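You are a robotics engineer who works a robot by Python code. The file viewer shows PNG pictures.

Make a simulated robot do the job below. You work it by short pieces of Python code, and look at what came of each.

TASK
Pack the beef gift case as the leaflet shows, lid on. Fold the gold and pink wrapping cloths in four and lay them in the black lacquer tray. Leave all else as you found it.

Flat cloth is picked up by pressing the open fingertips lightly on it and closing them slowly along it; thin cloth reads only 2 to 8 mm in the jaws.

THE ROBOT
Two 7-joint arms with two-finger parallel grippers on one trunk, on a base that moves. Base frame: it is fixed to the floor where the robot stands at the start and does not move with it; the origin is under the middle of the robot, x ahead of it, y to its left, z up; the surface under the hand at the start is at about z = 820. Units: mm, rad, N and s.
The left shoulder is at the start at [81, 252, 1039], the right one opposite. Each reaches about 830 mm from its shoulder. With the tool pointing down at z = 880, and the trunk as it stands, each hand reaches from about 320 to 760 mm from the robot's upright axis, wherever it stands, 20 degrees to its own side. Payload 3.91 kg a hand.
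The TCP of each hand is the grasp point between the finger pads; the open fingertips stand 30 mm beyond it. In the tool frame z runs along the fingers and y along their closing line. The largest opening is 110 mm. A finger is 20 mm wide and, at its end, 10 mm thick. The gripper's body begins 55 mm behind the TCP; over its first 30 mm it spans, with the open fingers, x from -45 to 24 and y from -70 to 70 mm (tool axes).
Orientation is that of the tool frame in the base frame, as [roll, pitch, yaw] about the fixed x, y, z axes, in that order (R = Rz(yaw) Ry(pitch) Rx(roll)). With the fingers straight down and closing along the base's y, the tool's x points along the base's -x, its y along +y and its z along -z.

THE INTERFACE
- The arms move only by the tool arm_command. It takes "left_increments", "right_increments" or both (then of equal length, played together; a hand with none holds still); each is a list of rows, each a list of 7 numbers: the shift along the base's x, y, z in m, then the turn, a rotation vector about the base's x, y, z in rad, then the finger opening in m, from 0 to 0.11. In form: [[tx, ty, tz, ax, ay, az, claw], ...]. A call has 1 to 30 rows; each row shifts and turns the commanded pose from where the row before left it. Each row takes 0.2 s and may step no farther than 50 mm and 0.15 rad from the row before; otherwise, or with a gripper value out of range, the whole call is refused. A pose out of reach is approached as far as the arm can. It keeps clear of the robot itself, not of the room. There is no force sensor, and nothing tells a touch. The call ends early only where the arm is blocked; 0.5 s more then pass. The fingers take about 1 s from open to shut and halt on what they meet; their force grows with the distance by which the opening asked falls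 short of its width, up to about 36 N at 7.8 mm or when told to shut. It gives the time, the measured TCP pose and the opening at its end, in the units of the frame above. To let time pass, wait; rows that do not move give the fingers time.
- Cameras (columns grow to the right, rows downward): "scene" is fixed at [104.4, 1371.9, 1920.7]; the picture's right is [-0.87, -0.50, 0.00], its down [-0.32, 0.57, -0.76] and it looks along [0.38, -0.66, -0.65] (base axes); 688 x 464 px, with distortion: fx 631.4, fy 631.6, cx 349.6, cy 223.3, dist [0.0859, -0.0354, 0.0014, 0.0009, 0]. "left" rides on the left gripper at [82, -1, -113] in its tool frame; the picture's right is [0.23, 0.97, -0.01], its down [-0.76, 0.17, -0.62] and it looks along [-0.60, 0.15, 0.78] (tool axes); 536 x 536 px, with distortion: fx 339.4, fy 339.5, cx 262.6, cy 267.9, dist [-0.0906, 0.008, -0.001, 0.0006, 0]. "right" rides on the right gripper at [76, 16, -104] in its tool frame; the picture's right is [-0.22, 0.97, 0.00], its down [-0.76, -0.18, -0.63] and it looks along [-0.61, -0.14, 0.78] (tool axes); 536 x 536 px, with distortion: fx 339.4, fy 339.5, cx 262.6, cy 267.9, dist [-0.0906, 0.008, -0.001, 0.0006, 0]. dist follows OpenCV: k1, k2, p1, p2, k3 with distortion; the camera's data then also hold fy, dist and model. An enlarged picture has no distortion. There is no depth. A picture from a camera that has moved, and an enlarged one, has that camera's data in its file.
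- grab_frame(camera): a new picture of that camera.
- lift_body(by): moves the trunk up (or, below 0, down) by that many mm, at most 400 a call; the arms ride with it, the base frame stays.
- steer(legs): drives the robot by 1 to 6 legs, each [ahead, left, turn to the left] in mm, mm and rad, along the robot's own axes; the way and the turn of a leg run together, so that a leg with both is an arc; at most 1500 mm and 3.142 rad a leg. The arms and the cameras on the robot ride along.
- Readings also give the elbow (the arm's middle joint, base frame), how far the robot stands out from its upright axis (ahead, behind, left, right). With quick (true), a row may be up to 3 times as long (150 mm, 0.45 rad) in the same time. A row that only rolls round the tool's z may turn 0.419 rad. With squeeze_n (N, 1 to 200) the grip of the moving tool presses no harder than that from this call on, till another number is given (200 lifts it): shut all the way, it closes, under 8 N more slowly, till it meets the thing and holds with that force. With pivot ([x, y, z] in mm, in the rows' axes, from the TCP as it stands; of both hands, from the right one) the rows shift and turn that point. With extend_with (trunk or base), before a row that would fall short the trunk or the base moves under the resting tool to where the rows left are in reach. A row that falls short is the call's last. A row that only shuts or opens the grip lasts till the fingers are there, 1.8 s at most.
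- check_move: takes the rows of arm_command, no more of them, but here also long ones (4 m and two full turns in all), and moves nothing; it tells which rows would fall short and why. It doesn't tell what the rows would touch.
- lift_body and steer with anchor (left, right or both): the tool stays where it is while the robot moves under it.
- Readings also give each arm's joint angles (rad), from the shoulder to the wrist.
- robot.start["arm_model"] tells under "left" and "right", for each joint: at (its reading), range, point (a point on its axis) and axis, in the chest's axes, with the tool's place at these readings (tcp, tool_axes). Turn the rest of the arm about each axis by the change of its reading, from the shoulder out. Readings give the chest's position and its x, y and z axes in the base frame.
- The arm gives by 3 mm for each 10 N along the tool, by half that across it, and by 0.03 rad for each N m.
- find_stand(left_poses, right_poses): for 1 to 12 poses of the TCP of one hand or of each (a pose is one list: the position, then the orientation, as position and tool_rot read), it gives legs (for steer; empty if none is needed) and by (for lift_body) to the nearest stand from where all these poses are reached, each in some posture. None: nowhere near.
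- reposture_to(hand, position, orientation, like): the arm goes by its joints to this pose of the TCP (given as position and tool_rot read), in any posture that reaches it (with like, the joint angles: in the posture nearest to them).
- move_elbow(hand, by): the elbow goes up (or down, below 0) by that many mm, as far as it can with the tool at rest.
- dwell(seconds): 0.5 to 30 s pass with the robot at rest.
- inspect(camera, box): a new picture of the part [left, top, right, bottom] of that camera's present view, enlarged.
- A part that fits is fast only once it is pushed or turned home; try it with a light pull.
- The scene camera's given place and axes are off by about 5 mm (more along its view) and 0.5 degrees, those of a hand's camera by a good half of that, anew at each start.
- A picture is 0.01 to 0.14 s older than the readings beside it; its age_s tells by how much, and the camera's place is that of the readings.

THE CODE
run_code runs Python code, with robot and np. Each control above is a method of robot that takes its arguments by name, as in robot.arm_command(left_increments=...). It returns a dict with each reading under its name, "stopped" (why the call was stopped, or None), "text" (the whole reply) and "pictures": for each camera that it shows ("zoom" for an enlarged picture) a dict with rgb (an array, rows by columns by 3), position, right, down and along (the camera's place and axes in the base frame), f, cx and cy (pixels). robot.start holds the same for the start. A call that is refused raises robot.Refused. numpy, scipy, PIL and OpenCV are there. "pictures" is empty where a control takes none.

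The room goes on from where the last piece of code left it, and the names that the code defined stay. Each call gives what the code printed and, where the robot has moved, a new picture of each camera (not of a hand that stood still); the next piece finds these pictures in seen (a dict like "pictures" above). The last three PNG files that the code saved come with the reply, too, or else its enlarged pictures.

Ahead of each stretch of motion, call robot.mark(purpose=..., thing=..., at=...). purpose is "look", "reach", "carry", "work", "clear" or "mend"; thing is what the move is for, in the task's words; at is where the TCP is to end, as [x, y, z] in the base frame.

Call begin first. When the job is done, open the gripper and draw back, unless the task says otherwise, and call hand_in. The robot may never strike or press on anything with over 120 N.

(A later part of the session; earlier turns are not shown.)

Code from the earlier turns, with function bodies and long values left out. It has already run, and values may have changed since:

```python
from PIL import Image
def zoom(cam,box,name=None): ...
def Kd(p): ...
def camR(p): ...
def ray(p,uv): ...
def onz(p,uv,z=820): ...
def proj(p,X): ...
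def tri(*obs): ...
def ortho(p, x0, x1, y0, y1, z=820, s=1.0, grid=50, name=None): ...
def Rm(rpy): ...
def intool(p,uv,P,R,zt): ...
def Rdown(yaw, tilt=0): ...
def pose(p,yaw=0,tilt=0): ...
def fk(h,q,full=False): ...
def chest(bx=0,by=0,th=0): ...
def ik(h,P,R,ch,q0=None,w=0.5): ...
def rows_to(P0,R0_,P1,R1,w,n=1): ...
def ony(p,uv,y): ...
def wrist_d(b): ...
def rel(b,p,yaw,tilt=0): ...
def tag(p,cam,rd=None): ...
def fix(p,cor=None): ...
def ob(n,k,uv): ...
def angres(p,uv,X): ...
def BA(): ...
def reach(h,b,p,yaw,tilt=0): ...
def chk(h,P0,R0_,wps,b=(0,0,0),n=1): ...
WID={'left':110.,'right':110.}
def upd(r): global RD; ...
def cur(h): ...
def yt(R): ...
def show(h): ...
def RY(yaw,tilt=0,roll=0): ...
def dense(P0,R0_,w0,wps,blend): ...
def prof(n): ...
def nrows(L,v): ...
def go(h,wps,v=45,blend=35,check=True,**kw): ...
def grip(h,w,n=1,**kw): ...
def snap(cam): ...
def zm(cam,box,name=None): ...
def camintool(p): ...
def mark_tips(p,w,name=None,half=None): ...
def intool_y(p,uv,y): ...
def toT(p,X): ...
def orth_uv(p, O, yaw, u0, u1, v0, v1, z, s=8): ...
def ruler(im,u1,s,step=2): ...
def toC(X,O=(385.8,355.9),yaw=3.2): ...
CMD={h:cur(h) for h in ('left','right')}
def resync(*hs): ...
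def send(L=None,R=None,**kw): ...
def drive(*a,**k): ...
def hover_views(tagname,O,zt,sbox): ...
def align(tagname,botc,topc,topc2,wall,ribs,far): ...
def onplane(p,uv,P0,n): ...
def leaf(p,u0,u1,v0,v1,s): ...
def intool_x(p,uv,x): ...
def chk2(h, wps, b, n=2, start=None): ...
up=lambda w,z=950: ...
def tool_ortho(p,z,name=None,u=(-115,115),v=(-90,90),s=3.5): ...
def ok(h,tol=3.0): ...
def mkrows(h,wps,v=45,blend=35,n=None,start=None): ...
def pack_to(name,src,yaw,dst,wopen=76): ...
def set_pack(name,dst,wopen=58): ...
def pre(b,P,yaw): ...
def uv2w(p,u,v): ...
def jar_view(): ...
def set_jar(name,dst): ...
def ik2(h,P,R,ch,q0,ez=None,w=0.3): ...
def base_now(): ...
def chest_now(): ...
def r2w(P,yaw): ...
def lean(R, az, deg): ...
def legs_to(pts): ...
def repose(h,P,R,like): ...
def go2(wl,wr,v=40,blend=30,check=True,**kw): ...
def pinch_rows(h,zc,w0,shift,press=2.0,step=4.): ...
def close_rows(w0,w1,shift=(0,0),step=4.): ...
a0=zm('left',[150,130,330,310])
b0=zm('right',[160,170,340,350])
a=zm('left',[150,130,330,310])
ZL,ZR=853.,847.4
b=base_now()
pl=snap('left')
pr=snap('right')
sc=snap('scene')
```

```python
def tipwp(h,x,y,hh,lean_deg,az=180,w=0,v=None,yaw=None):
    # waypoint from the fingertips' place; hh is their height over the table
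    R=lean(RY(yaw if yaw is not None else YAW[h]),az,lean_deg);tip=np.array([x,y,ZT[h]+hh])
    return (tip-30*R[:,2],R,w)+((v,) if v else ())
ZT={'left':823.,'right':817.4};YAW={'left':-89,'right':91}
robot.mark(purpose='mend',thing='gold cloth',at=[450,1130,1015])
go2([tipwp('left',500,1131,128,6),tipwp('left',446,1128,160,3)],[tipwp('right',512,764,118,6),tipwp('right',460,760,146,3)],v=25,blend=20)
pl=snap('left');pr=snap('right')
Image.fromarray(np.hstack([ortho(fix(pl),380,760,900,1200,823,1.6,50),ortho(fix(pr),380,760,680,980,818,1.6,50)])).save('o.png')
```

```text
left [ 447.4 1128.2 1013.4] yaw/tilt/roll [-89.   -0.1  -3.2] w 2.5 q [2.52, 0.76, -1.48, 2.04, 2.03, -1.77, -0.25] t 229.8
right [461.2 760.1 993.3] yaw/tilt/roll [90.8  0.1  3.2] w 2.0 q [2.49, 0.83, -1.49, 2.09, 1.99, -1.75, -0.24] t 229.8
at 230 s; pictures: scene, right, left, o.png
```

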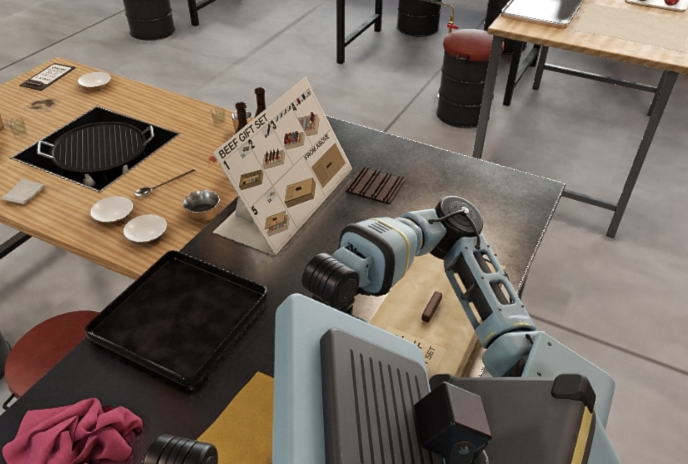

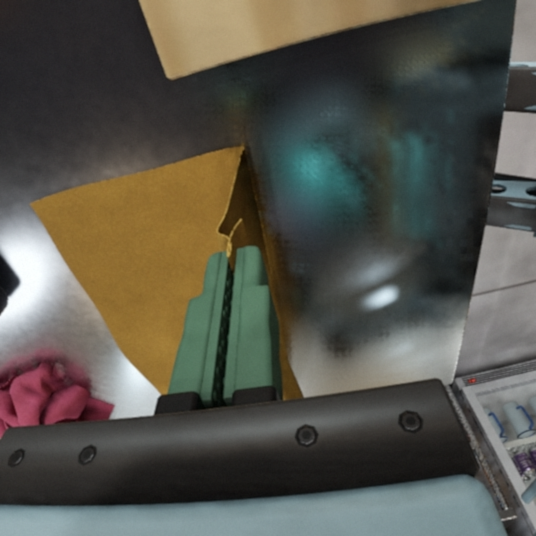

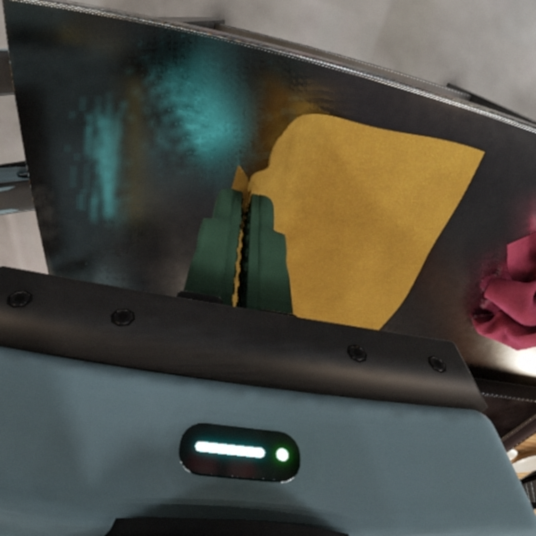

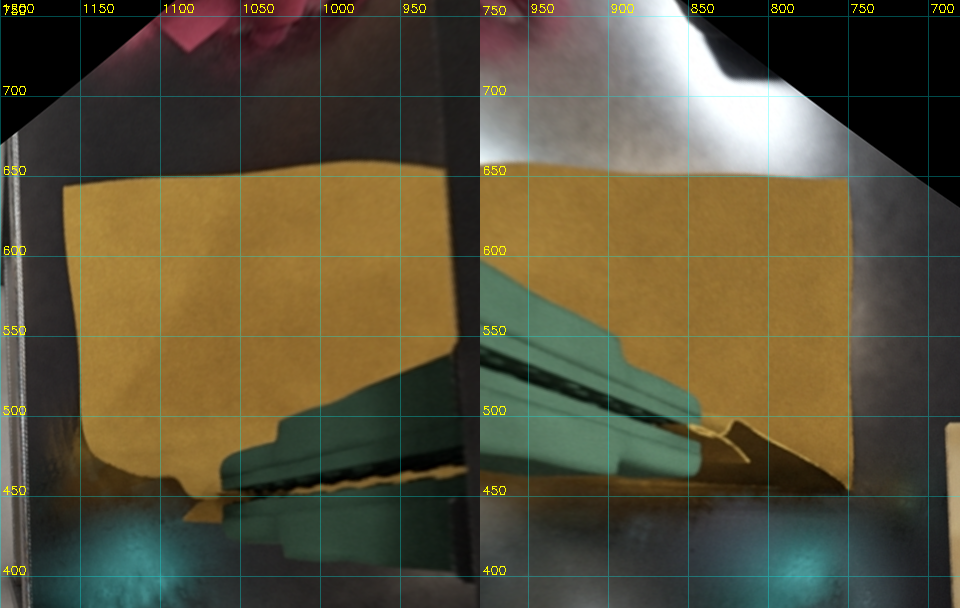

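```python
robot.mark(purpose='work',thing='gold cloth',at=[613,1140,862])
go2([tipwp('left',522,1134,88,18),tipwp('left',598,1140,14,32)],[tipwp('right',528,765,82,18),tipwp('right',598,770,14,32)],v=20,blend=20)
a=zm('left',[100,100,400,400]);b=zm('right',[80,100,380,400]);Image.fromarray(np.hstack([a['rgb'],b['rgb']])).save('o2.png')
```

```text
left [ 613.5 1139.6  862.1] yaw/tilt/roll [-89.1  -0.5 -32. ] w 2.5 q [2.2, 0.3, -1.73, 0.9, 2.0, -1.95, -0.95] t 233.6
right [613.9 770.1 856.5] yaw/tilt/roll [91.   0.6 32.1] w 2.0 q [2.15, 0.39, -1.64, 1.03, 1.97, -1.94, -0.86] t 233.6
at 234 s; pictures: scene, right, left, o2.png
```

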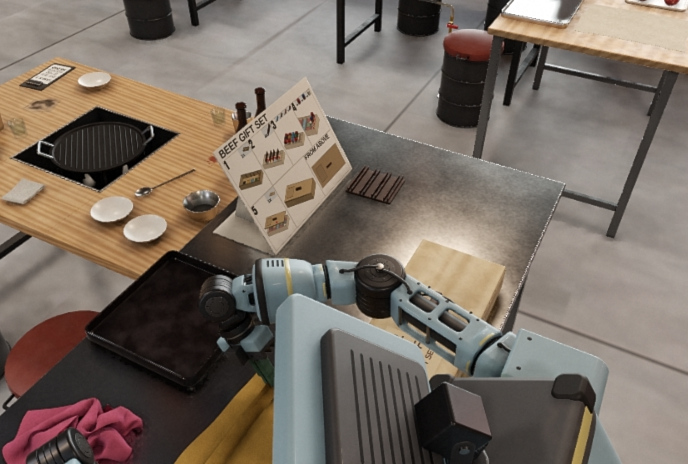

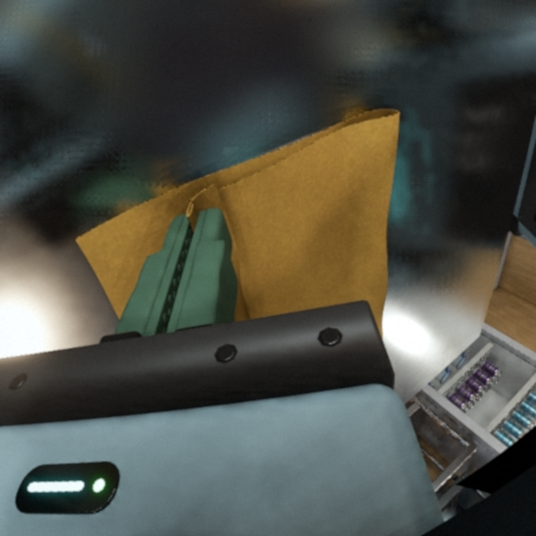

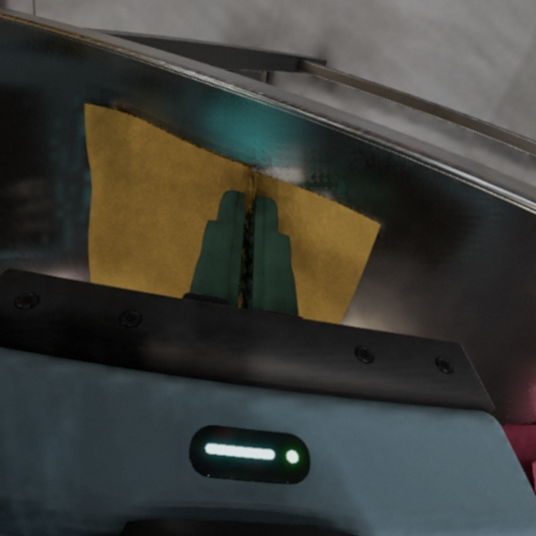

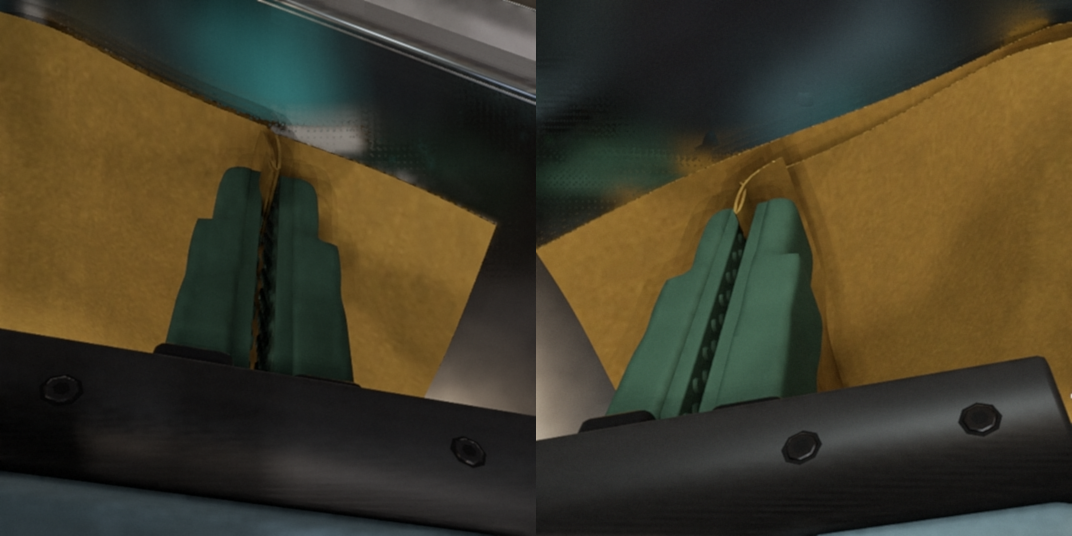

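```python
def two_ortho(x0,x1,yl,yr,w=300,s=1.6):
    pl=snap('left');pr=snap('right')
    return np.hstack([ortho(fix(pl),x0,x1,yl-w,yl,ZT['left']+2,s,50),ortho(fix(pr),x0,x1,yr,yr+w,ZT['right']+2,s,50)])
A=two_ortho(400,700,1200,700,220,2)
robot.mark(purpose='clear',thing='gold cloth',at=[640,1140,930])
go2([tipwp('left',598,1140,18,32,w=14),tipwp('left',600,1140,26,30,w=30)],[tipwp('right',598,770,18,32,w=14),tipwp('right',600,770,26,30,w=30)],v=4,blend=0)
B=two_ortho(400,700,1200,700,220,2)
Image.fromarray(np.vstack([A,B])).save('o.png')
a=zm('left',[100,100,400,400]);b=zm('right',[80,100,380,400]);Image.fromarray(np.hstack([a['rgb'],b['rgb']])).save('o2.png')
```

```text
left [ 615.3 1140.6  875.2] yaw/tilt/roll [-89.   -0.6 -30.1] w 30.0 q [2.22, 0.32, -1.72, 0.93, 1.99, -1.94, -0.94] t 234.8
right [614.6 769.8 869.1] yaw/tilt/roll [90.9  0.2 30. ] w 30.2 q [2.2, 0.4, -1.69, 1.06, 2.0, -1.9, -0.85] t 234.8
at 235 s; pictures: scene, right, left, o.png, o2.png
```

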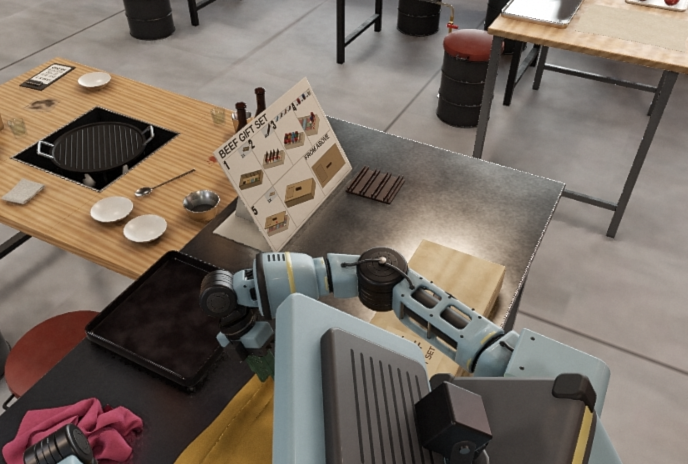

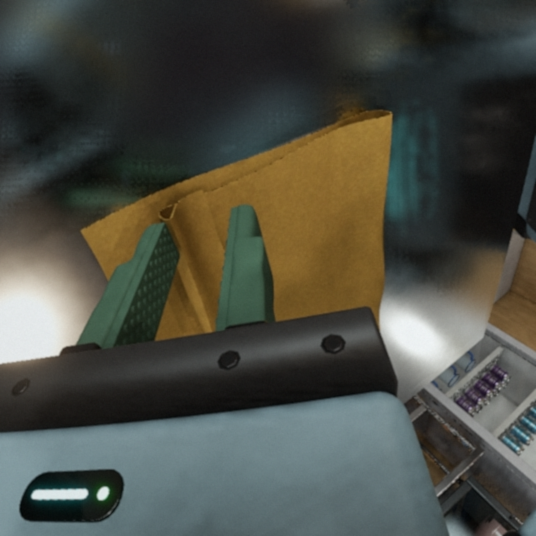

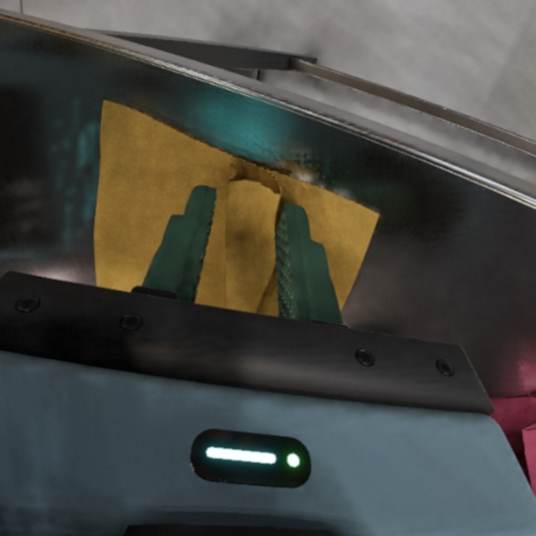

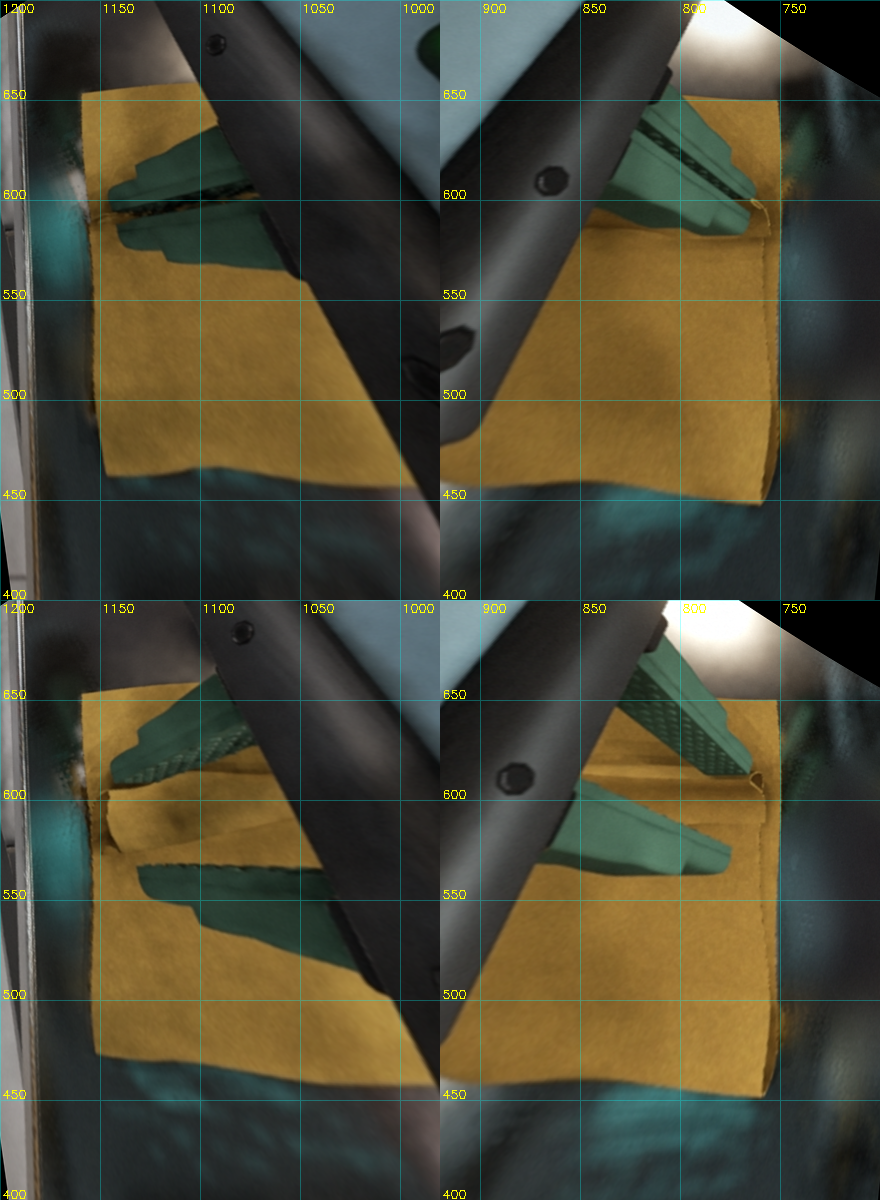

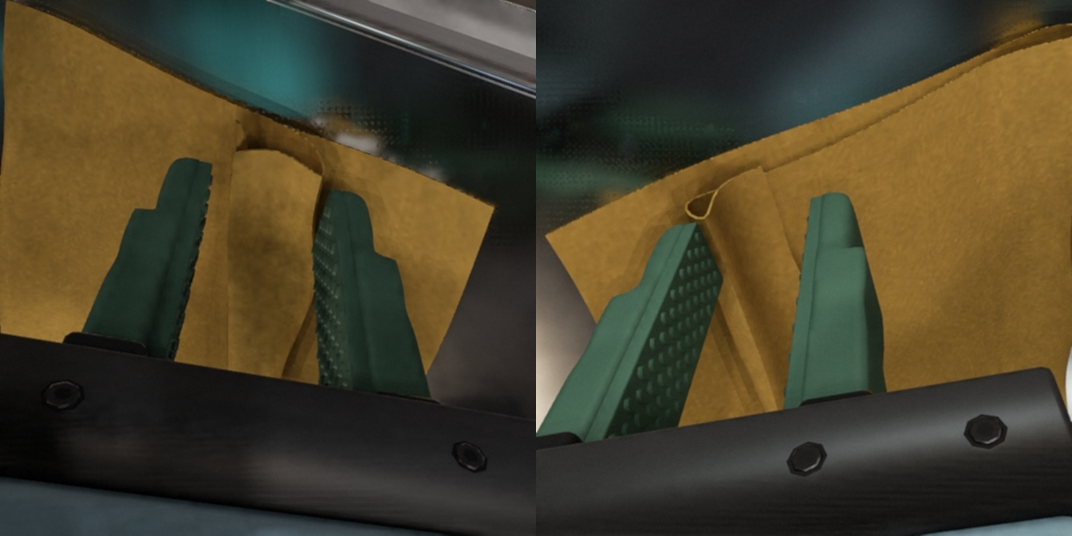

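```python
robot.mark(purpose='mend',thing='gold cloth',at=[590,1075,860])
go2([tipwp('left',600,1138,55,25,w=40),tipwp('left',585,1078,85,8,w=110,yaw=0)],[tipwp('right',600,772,55,25,w=40),tipwp('right',595,828,85,8,w=110,yaw=0)],v=40,blend=15)
A=two_ortho(420,700,1200,710,260,2.4);Image.fromarray(A).save('o.png')
```

```text
left [ 589.8 1078.8  938.2] yaw/tilt/roll [ 0.1 -8.1 -0.1] w 108.1 q [2.51, 0.4, -1.85, 1.44, 2.03, -1.57, 0.93] t 238.6
right [598.6 827.9 931.6] yaw/tilt/roll [ 0.2 -7.9 -0.1] w 108.1 q [2.48, 0.44, -1.83, 1.46, 1.99, -1.57, 1.0] t 238.6
at 239 s; pictures: scene, right, left, o.png
```

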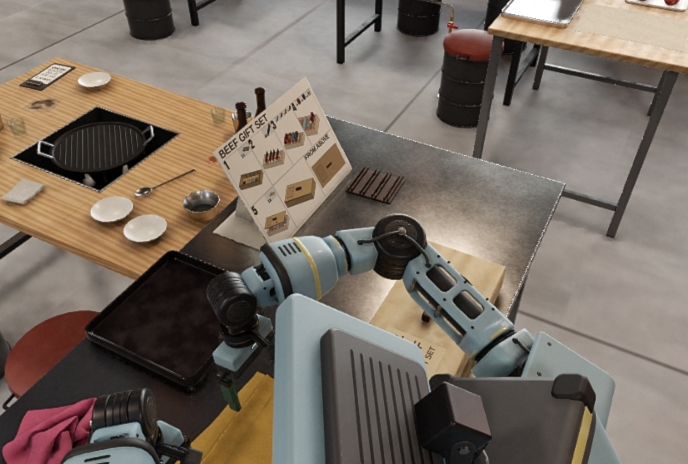

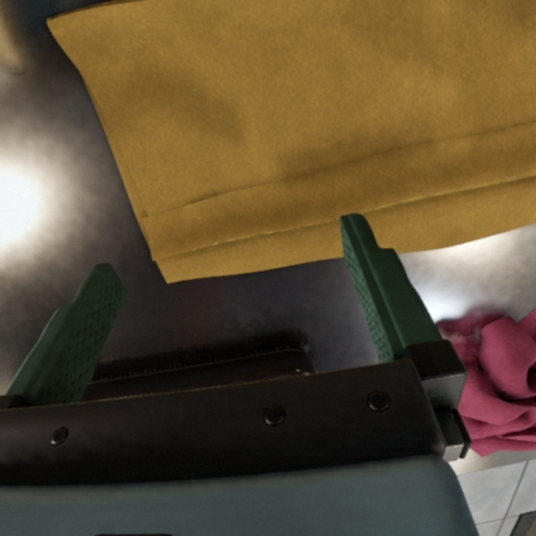

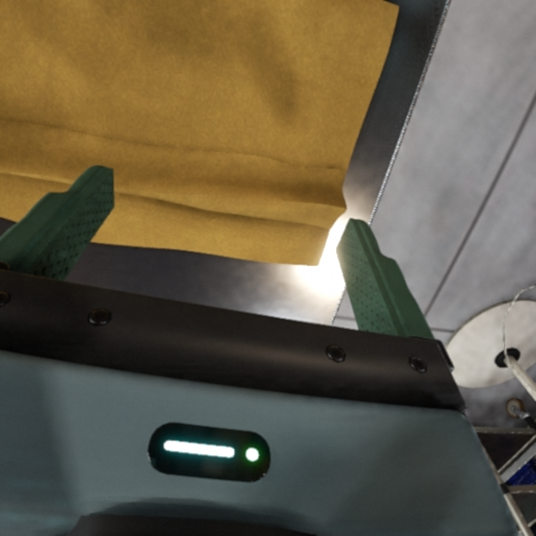

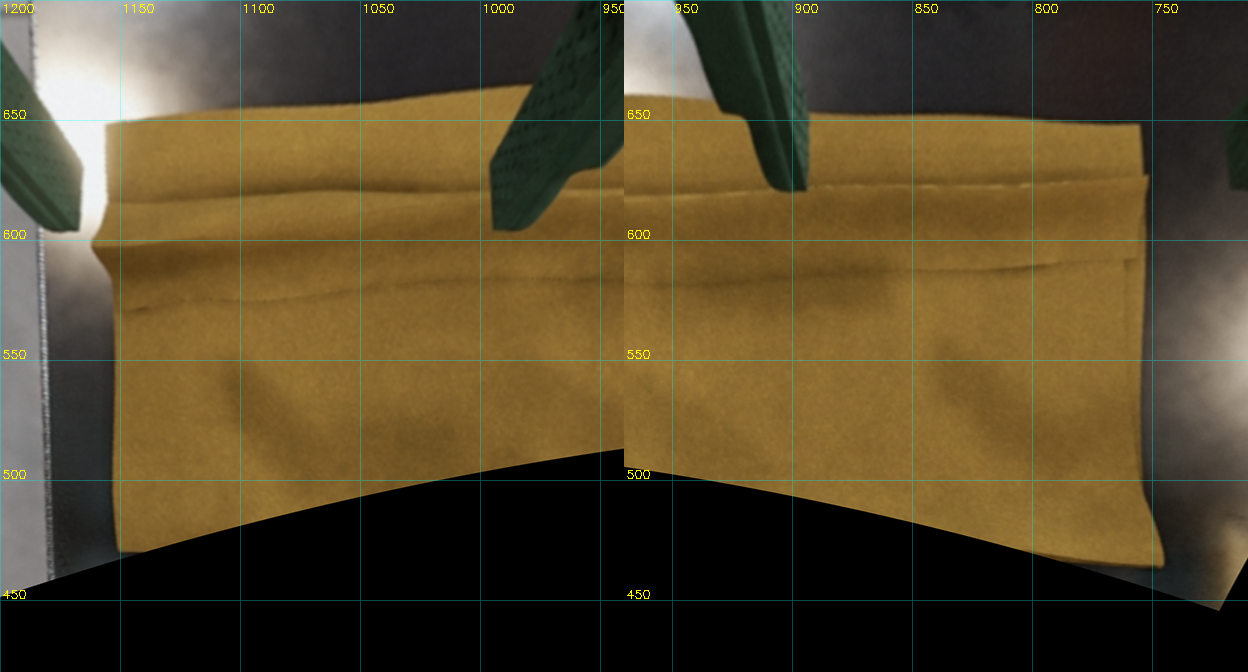

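```python
YAW={'left':0,'right':0}
go2([tipwp('left',581,1076,20,14,w=110,v=18),tipwp('left',581,1076,3,14,w=110,v=4)],[tipwp('right',589,830,20,14,w=110,v=18),tipwp('right',589,830,3,14,w=110,v=4)],blend=0)
print(CMD['left'][0],CMD['right'][0])
```

```text
left [ 589.1 1076.4  856.3] yaw/tilt/roll [  0.1 -13.7  -0.2] w 108.1 q [2.37, 0.37, -1.9, 1.38, 2.01, -1.51, 0.89] t 240.6
right [596.3 829.8 850. ] yaw/tilt/roll [  0.2 -13.7   0.1] w 108.1 q [2.34, 0.41, -1.87, 1.41, 1.98, -1.51, 0.96] t 240.6
[ 588.3 1076.   855.1] [596.3 830.  849.5]
at 241 s; pictures: scene, right, left
```

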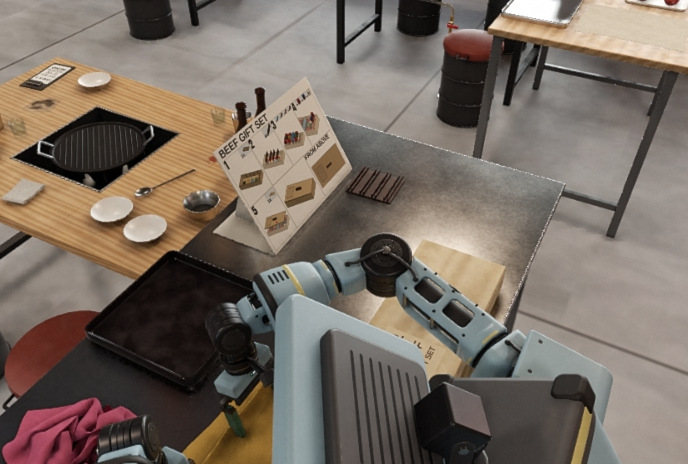

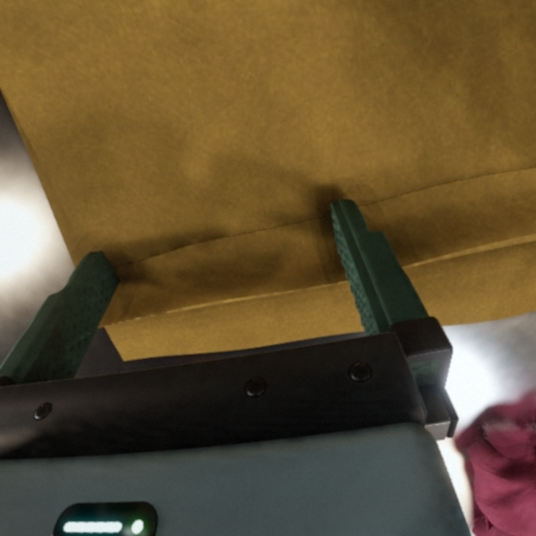

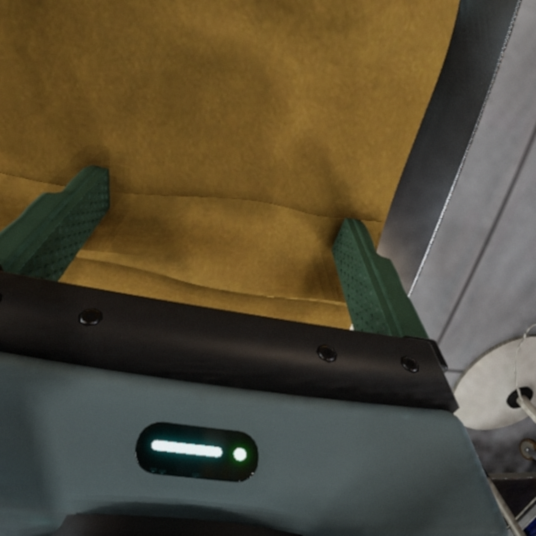

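```python
def shift2(dl,dr,n):
    r=send(L=[[*(np.array(dl)/n/1000).tolist(),0,0,0,WID['left']/1000]]*n,R=[[*(np.array(dr)/n/1000).tolist(),0,0,0,WID['right']/1000]]*n);show('left');show('right')
shift2([28,0,0.9],[28,0,0.2],5)
A=two_ortho(500,700,1200,710,260,2.4);Image.fromarray(A).save('o.png')
```

```text
left [ 616.8 1076.8  857.1] yaw/tilt/roll [  0.1 -13.8  -0.2] w 108.1 q [2.34, 0.31, -1.89, 1.22, 2.0, -1.56, 0.8] t 242.0
right [623.9 829.5 849.7] yaw/tilt/roll [  0.2 -13.8  -0. ] w 108.1 q [2.31, 0.36, -1.86, 1.25, 1.97, -1.55, 0.87] t 242.0
at 242 s; pictures: scene, right, left, o.png
```

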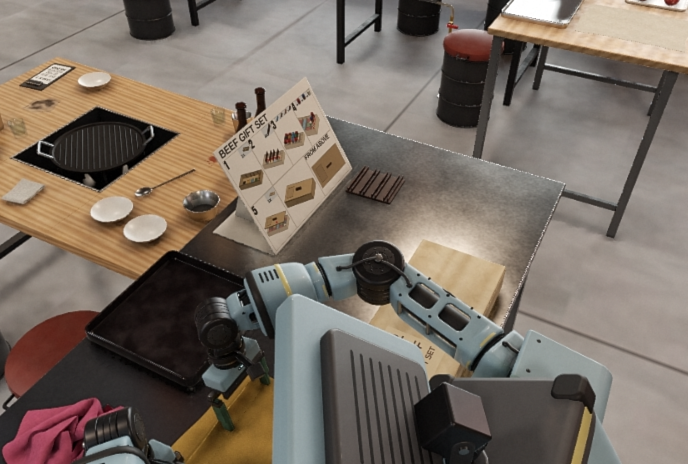

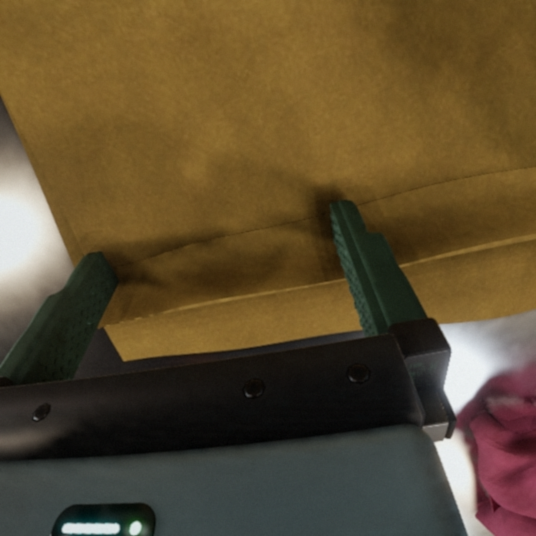

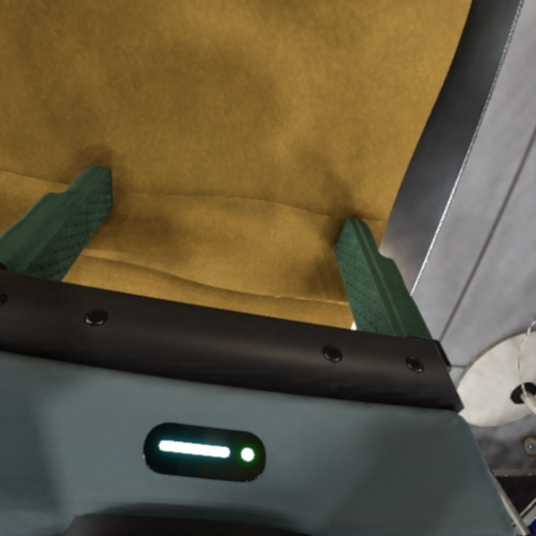

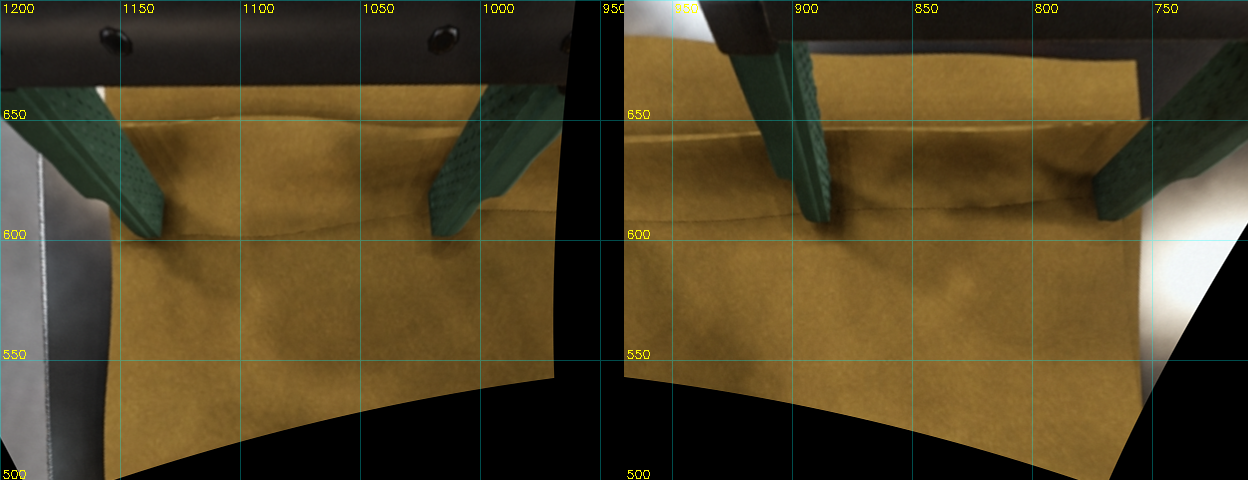

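```python
shift2([0,0,3.0],[0,0,2.4],1)
shift2([24,0,0],[24,0,0],5)
A=two_ortho(520,720,1200,710,260,2.4);Image.fromarray(A).save('o.png')
```

```text
left [ 616.4 1076.9  859.2] yaw/tilt/roll [  0.1 -13.7  -0.1] w 108.1 q [2.34, 0.31, -1.88, 1.22, 2.0, -1.56, 0.8] t 242.7
right [624.  829.8 851.5] yaw/tilt/roll [  0.2 -13.8   0.1] w 108.1 q [2.32, 0.36, -1.86, 1.25, 1.97, -1.55, 0.87] t 242.7
left [ 640.5 1076.1  859.2] yaw/tilt/roll [  0.1 -14.    0.2] w 108.1 q [2.31, 0.24, -1.88, 1.05, 2.0, -1.6, 0.72] t 244.2
right [648.8 829.9 851.6] yaw/tilt/roll [  0.3 -13.9   0.2] w 108.1 q [2.3, 0.3, -1.86, 1.09, 1.98, -1.58, 0.78] t 244.2
at 244 s; pictures: scene, right, left, o.png
```

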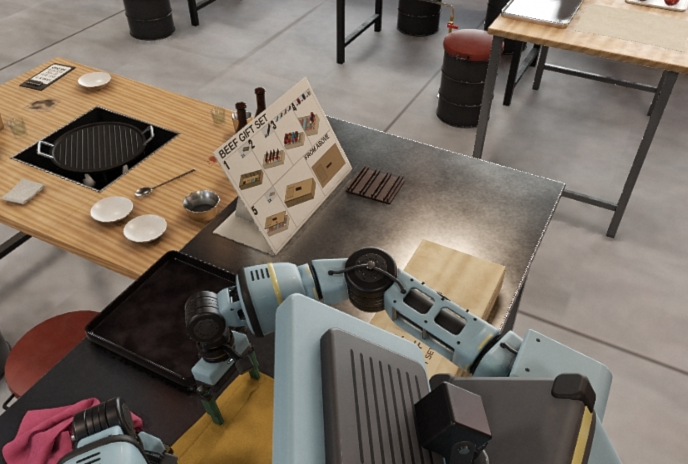

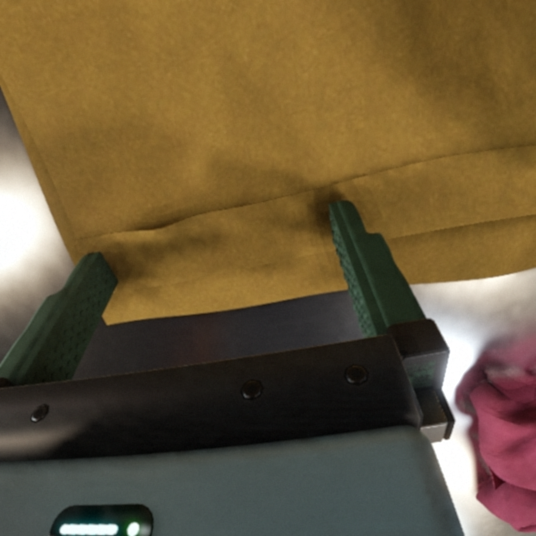

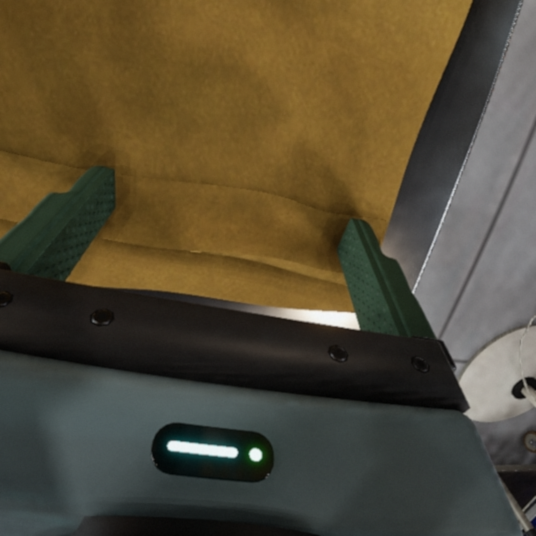

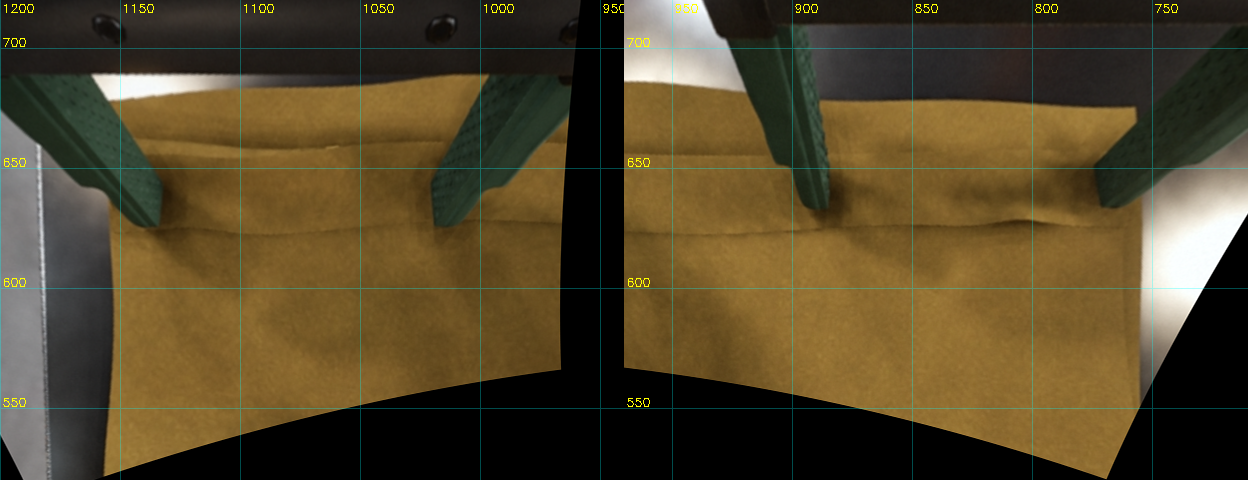

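```python
rows=[[0.005,0,-0.00005,0,0,0,.11]]*9
print(robot.check_move(left_increments=rows,right_increments=rows)['text'])
send(L=rows,R=rows);show('left');show('right')
A=two_ortho(540,740,1200,710,260,2.4);Image.fromarray(A).save('o.png')
```

```text
every row is in reach
left [ 685.5 1076.3  858.7] yaw/tilt/roll [  0.1 -13.9   0.1] w 108.1 q [2.25, 0.06, -1.86, 0.62, 1.97, -1.7, 0.5] t 246.4
right [692.5 830.  850.5] yaw/tilt/roll [  0.3 -14.    0.3] w 108.1 q [2.24, 0.14, -1.84, 0.71, 1.96, -1.67, 0.58] t 246.4
at 246 s; pictures: scene, right, left, o.png
```

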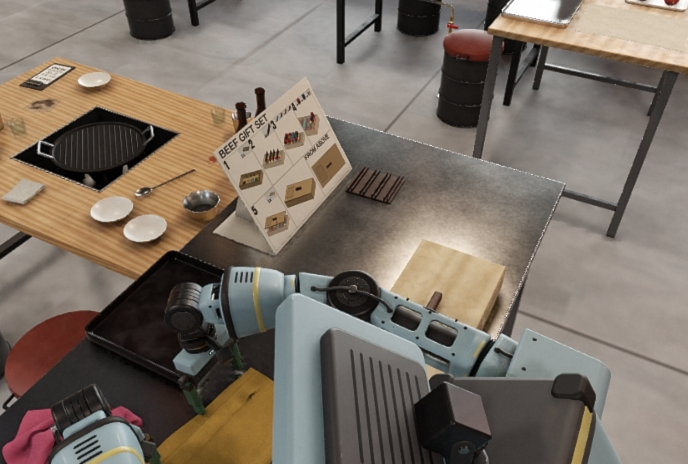

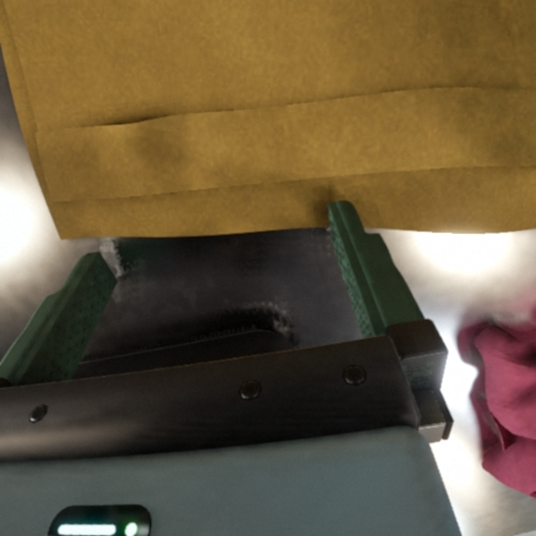

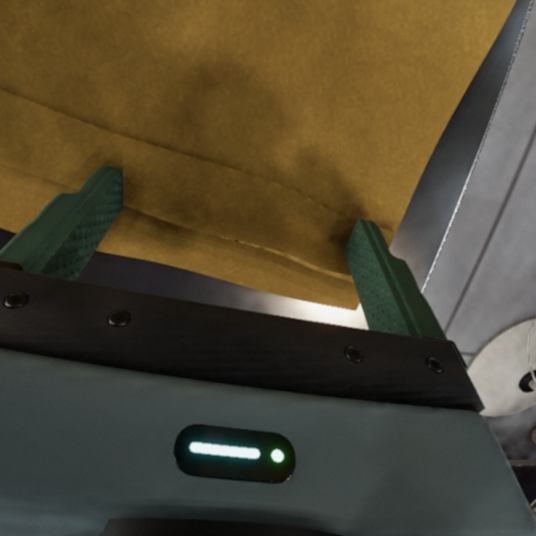

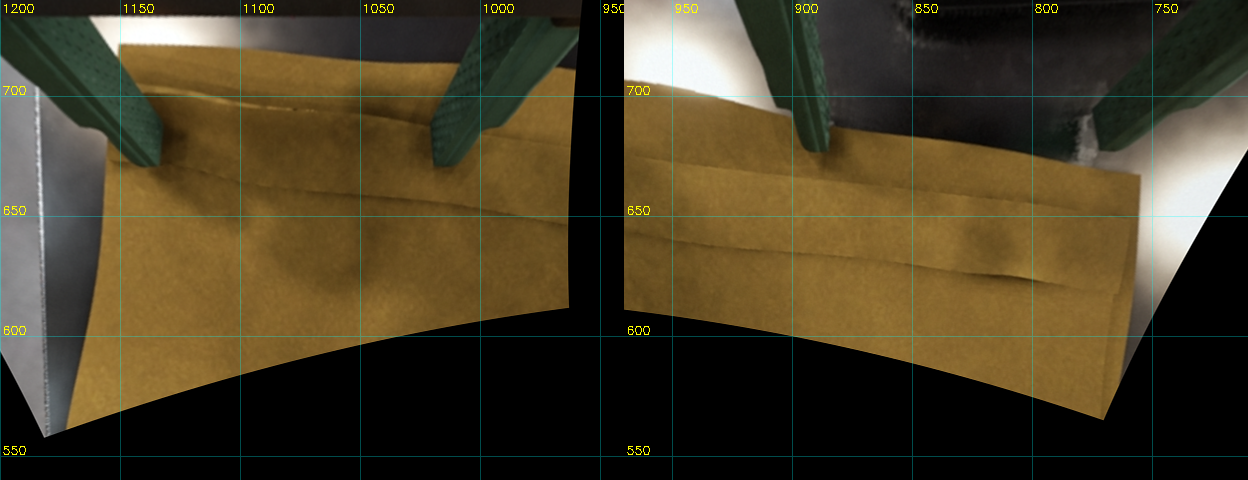

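```python
robot.mark(purpose='mend',thing='gold cloth',at=[575,1150,852])
go2([tipwp('left',672,1078,30,12,w=110,v=18),tipwp('left',575,1140,110,0,w=68,yaw=-97)],[tipwp('right',680,830,30,12,w=110,v=18),tipwp('right',530,795,110,0,w=68,yaw=83)],v=42,blend=15)
A=two_ortho(430,740,1210,730,260,2.2);Image.fromarray(A).save('o.png')
```

```text
left [ 575.9 1140.1  962.8] yaw/tilt/roll [-97.1  -0.1  -0.2] w 68.0 q [2.5, 0.63, -1.72, 1.65, 1.85, -1.61, -0.73] t 250.3
right [529.8 794.9 956.9] yaw/tilt/roll [83.  -0.2 -0.1] w 68.3 q [2.51, 0.67, -1.68, 1.89, 1.86, -1.59, -0.21] t 250.3
at 250 s; pictures: scene, right, left, o.png
```

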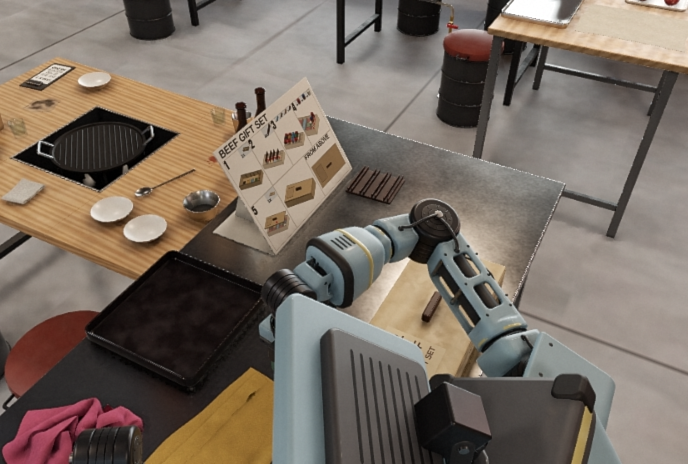

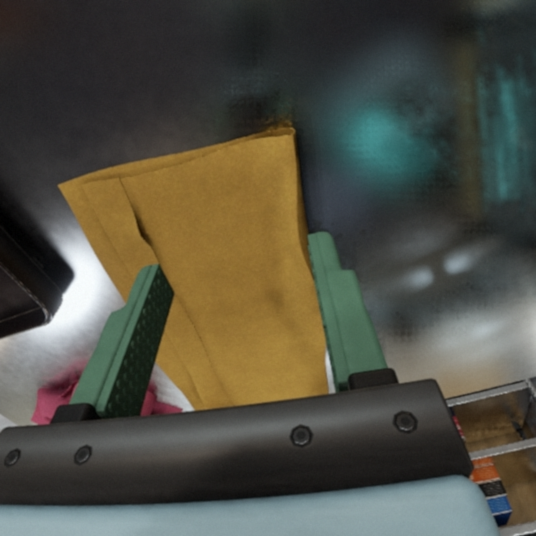

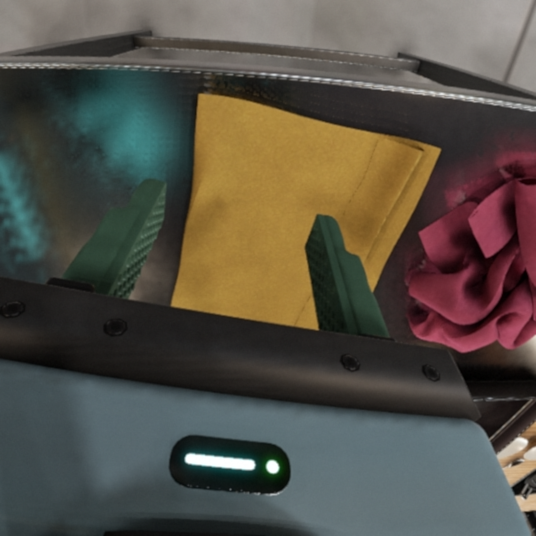

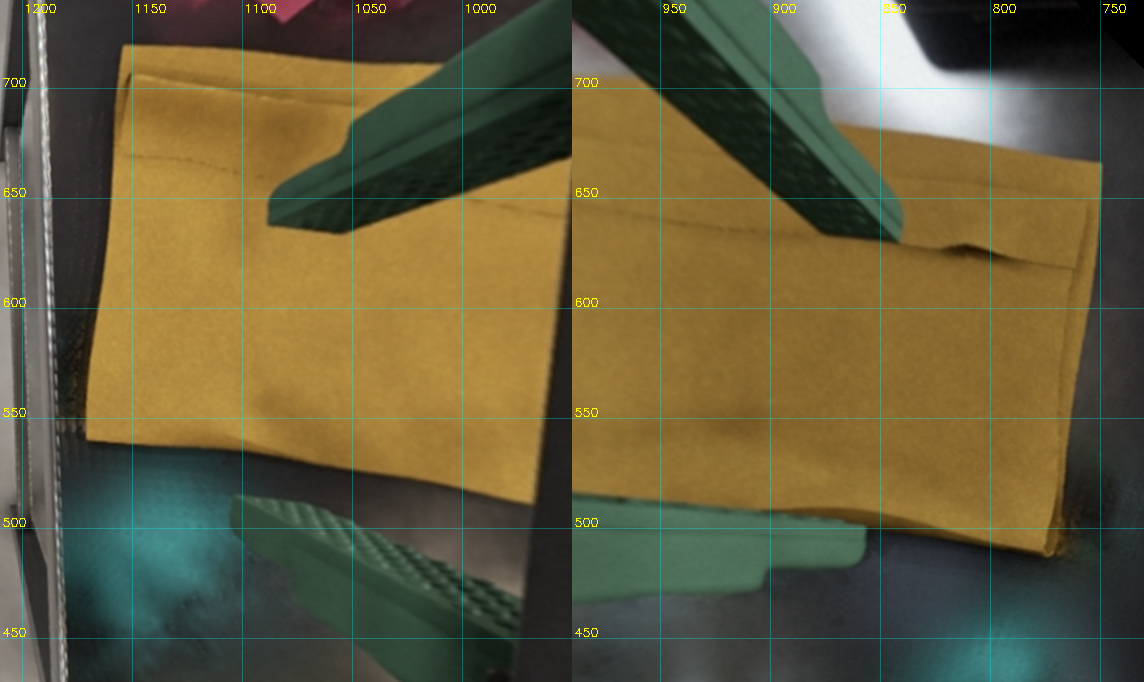

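```python
def pinch2(PL,PR,zl,zr,w0=60,press=2.2,shift=(0,0),approach=True):
    if approach: go2([([*PL,zl+22],None,w0,25),([*PL,zl+4],None,w0,10),([*PL,zl-3],None,w0,4)],[([*PR,zr+22],None,w0,25),([*PR,zr+4],None,w0,10),([*PR,zr-3],None,w0,4)],blend=0)
    a,b=cur('left')[0][2],cur('right')[0][2];el,er=a-CMD['left'][0][2],b-CMD['right'][0][2];print('contact',a,b,'press',round(el,1),round(er,1))
    if min(el,er)<1.0: raise RuntimeError('no touch yet')
    L=[[0,0,(el-press)/1000,0,0,0,w0/1000]]+close_rows(w0,0,shift,5)+[[0]*7];R=[[0,0,(er-press)/1000,0,0,0,w0/1000]]+close_rows(w0,0,shift,5)+[[0]*7]
    send(L=L,R=R);show('left');show('right');return a,b
def tipzoom(name='o2.png',r=110):
    out=[]
    for h in ('left','right'):
        p=snap(h);u=proj(fix(p),p['P']+p['R']@np.array([0,0,30]))[0].astype(int);out.append(zm(h,[int(u[0]-r),int(u[1]-r),int(u[0]+r),int(u[1]+r)])['rgb'])
    Image.fromarray(np.hstack(out)).save(name)
zc=pinch2([579.7,1145],[532.7,790],853.7,847.6,60,shift=(8,-1))
tipzoom()
```

```text
left [ 580.8 1144.8  854. ] yaw/tilt/roll [-96.9  -0.2  -0.1] w 60.2 q [2.34, 0.65, -1.81, 1.69, 1.7, -1.43, -0.71] t 252.1
right [532.1 789.7 847.4] yaw/tilt/roll [83.1  0.1  0.2] w 60.2 q [2.34, 0.7, -1.8, 1.94, 1.66, -1.42, -0.19] t 252.1
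contact 854.0 847.4 press 3.3 2.8
left [ 588.4 1143.7  854.1] yaw/tilt/roll [-96.9  -0.2   0.1] w 10.6 q [2.33, 0.63, -1.8, 1.66, 1.7, -1.44, -0.73] t 257.5
right [540.  789.  847.3] yaw/tilt/roll [83.1  0.1 -0.1] w 10.9 q [2.33, 0.69, -1.79, 1.91, 1.66, -1.42, -0.21] t 257.5
at 258 s; pictures: scene, right, left, o2.png
```

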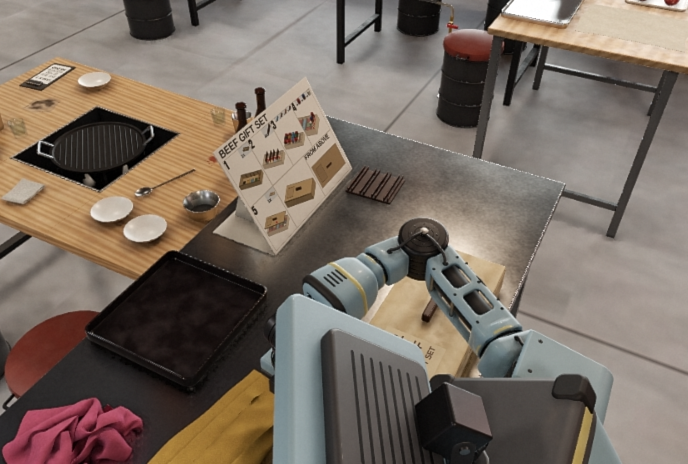

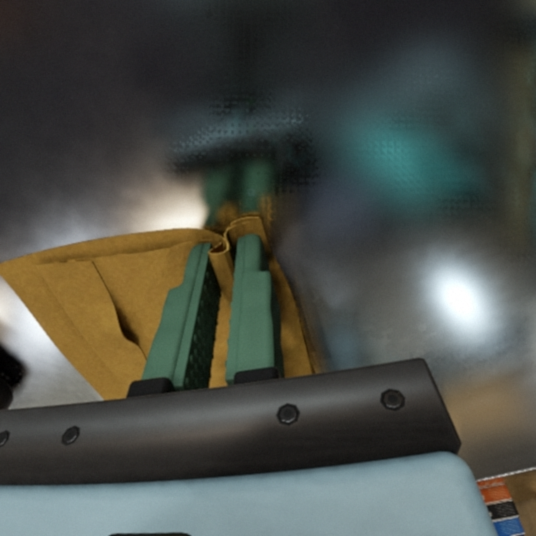

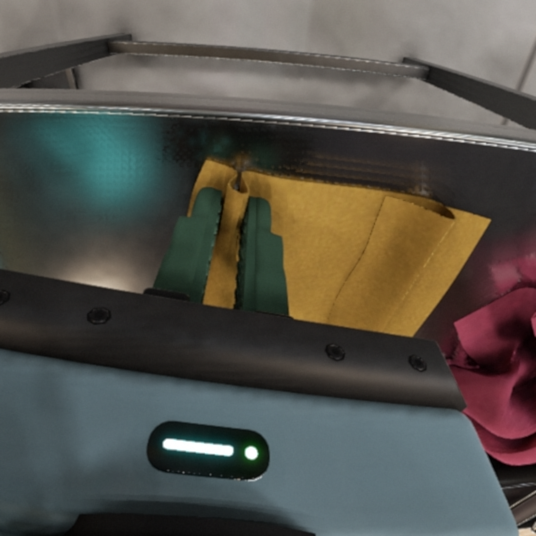

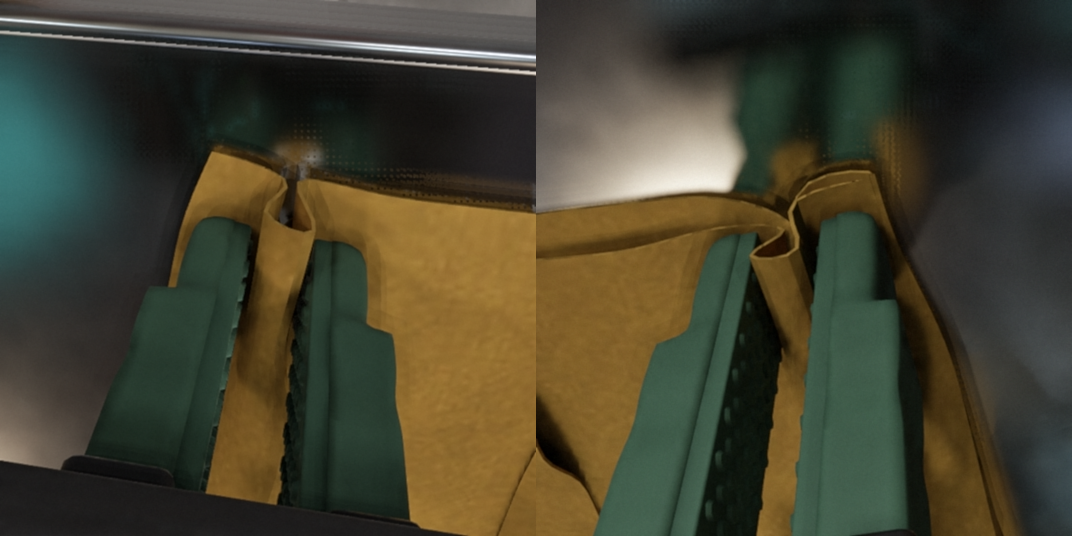

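```python
YAW={'left':-89,'right':91}
go2([tipwp('left',592,1142,40,0,yaw=-96,v=15),tipwp('left',600,1136,190,-15)],[tipwp('right',548,787,40,0,yaw=84,v=15),tipwp('right',606,778,190,-15)],v=35,blend=15)
```

```text
left [ 593.3 1136.3 1042.5] yaw/tilt/roll [-89.3   0.3  15. ] w 10.4 q [2.64, 0.64, -1.66, 1.68, 1.75, -1.58, -0.56] t 259.8
right [ 597.9  777.8 1036.5] yaw/tilt/roll [ 90.8  -0.3 -14.9] w 10.9 q [2.62, 0.66, -1.65, 1.73, 1.74, -1.6, -0.49] t 259.8
at 260 s; pictures: scene, right, left
```

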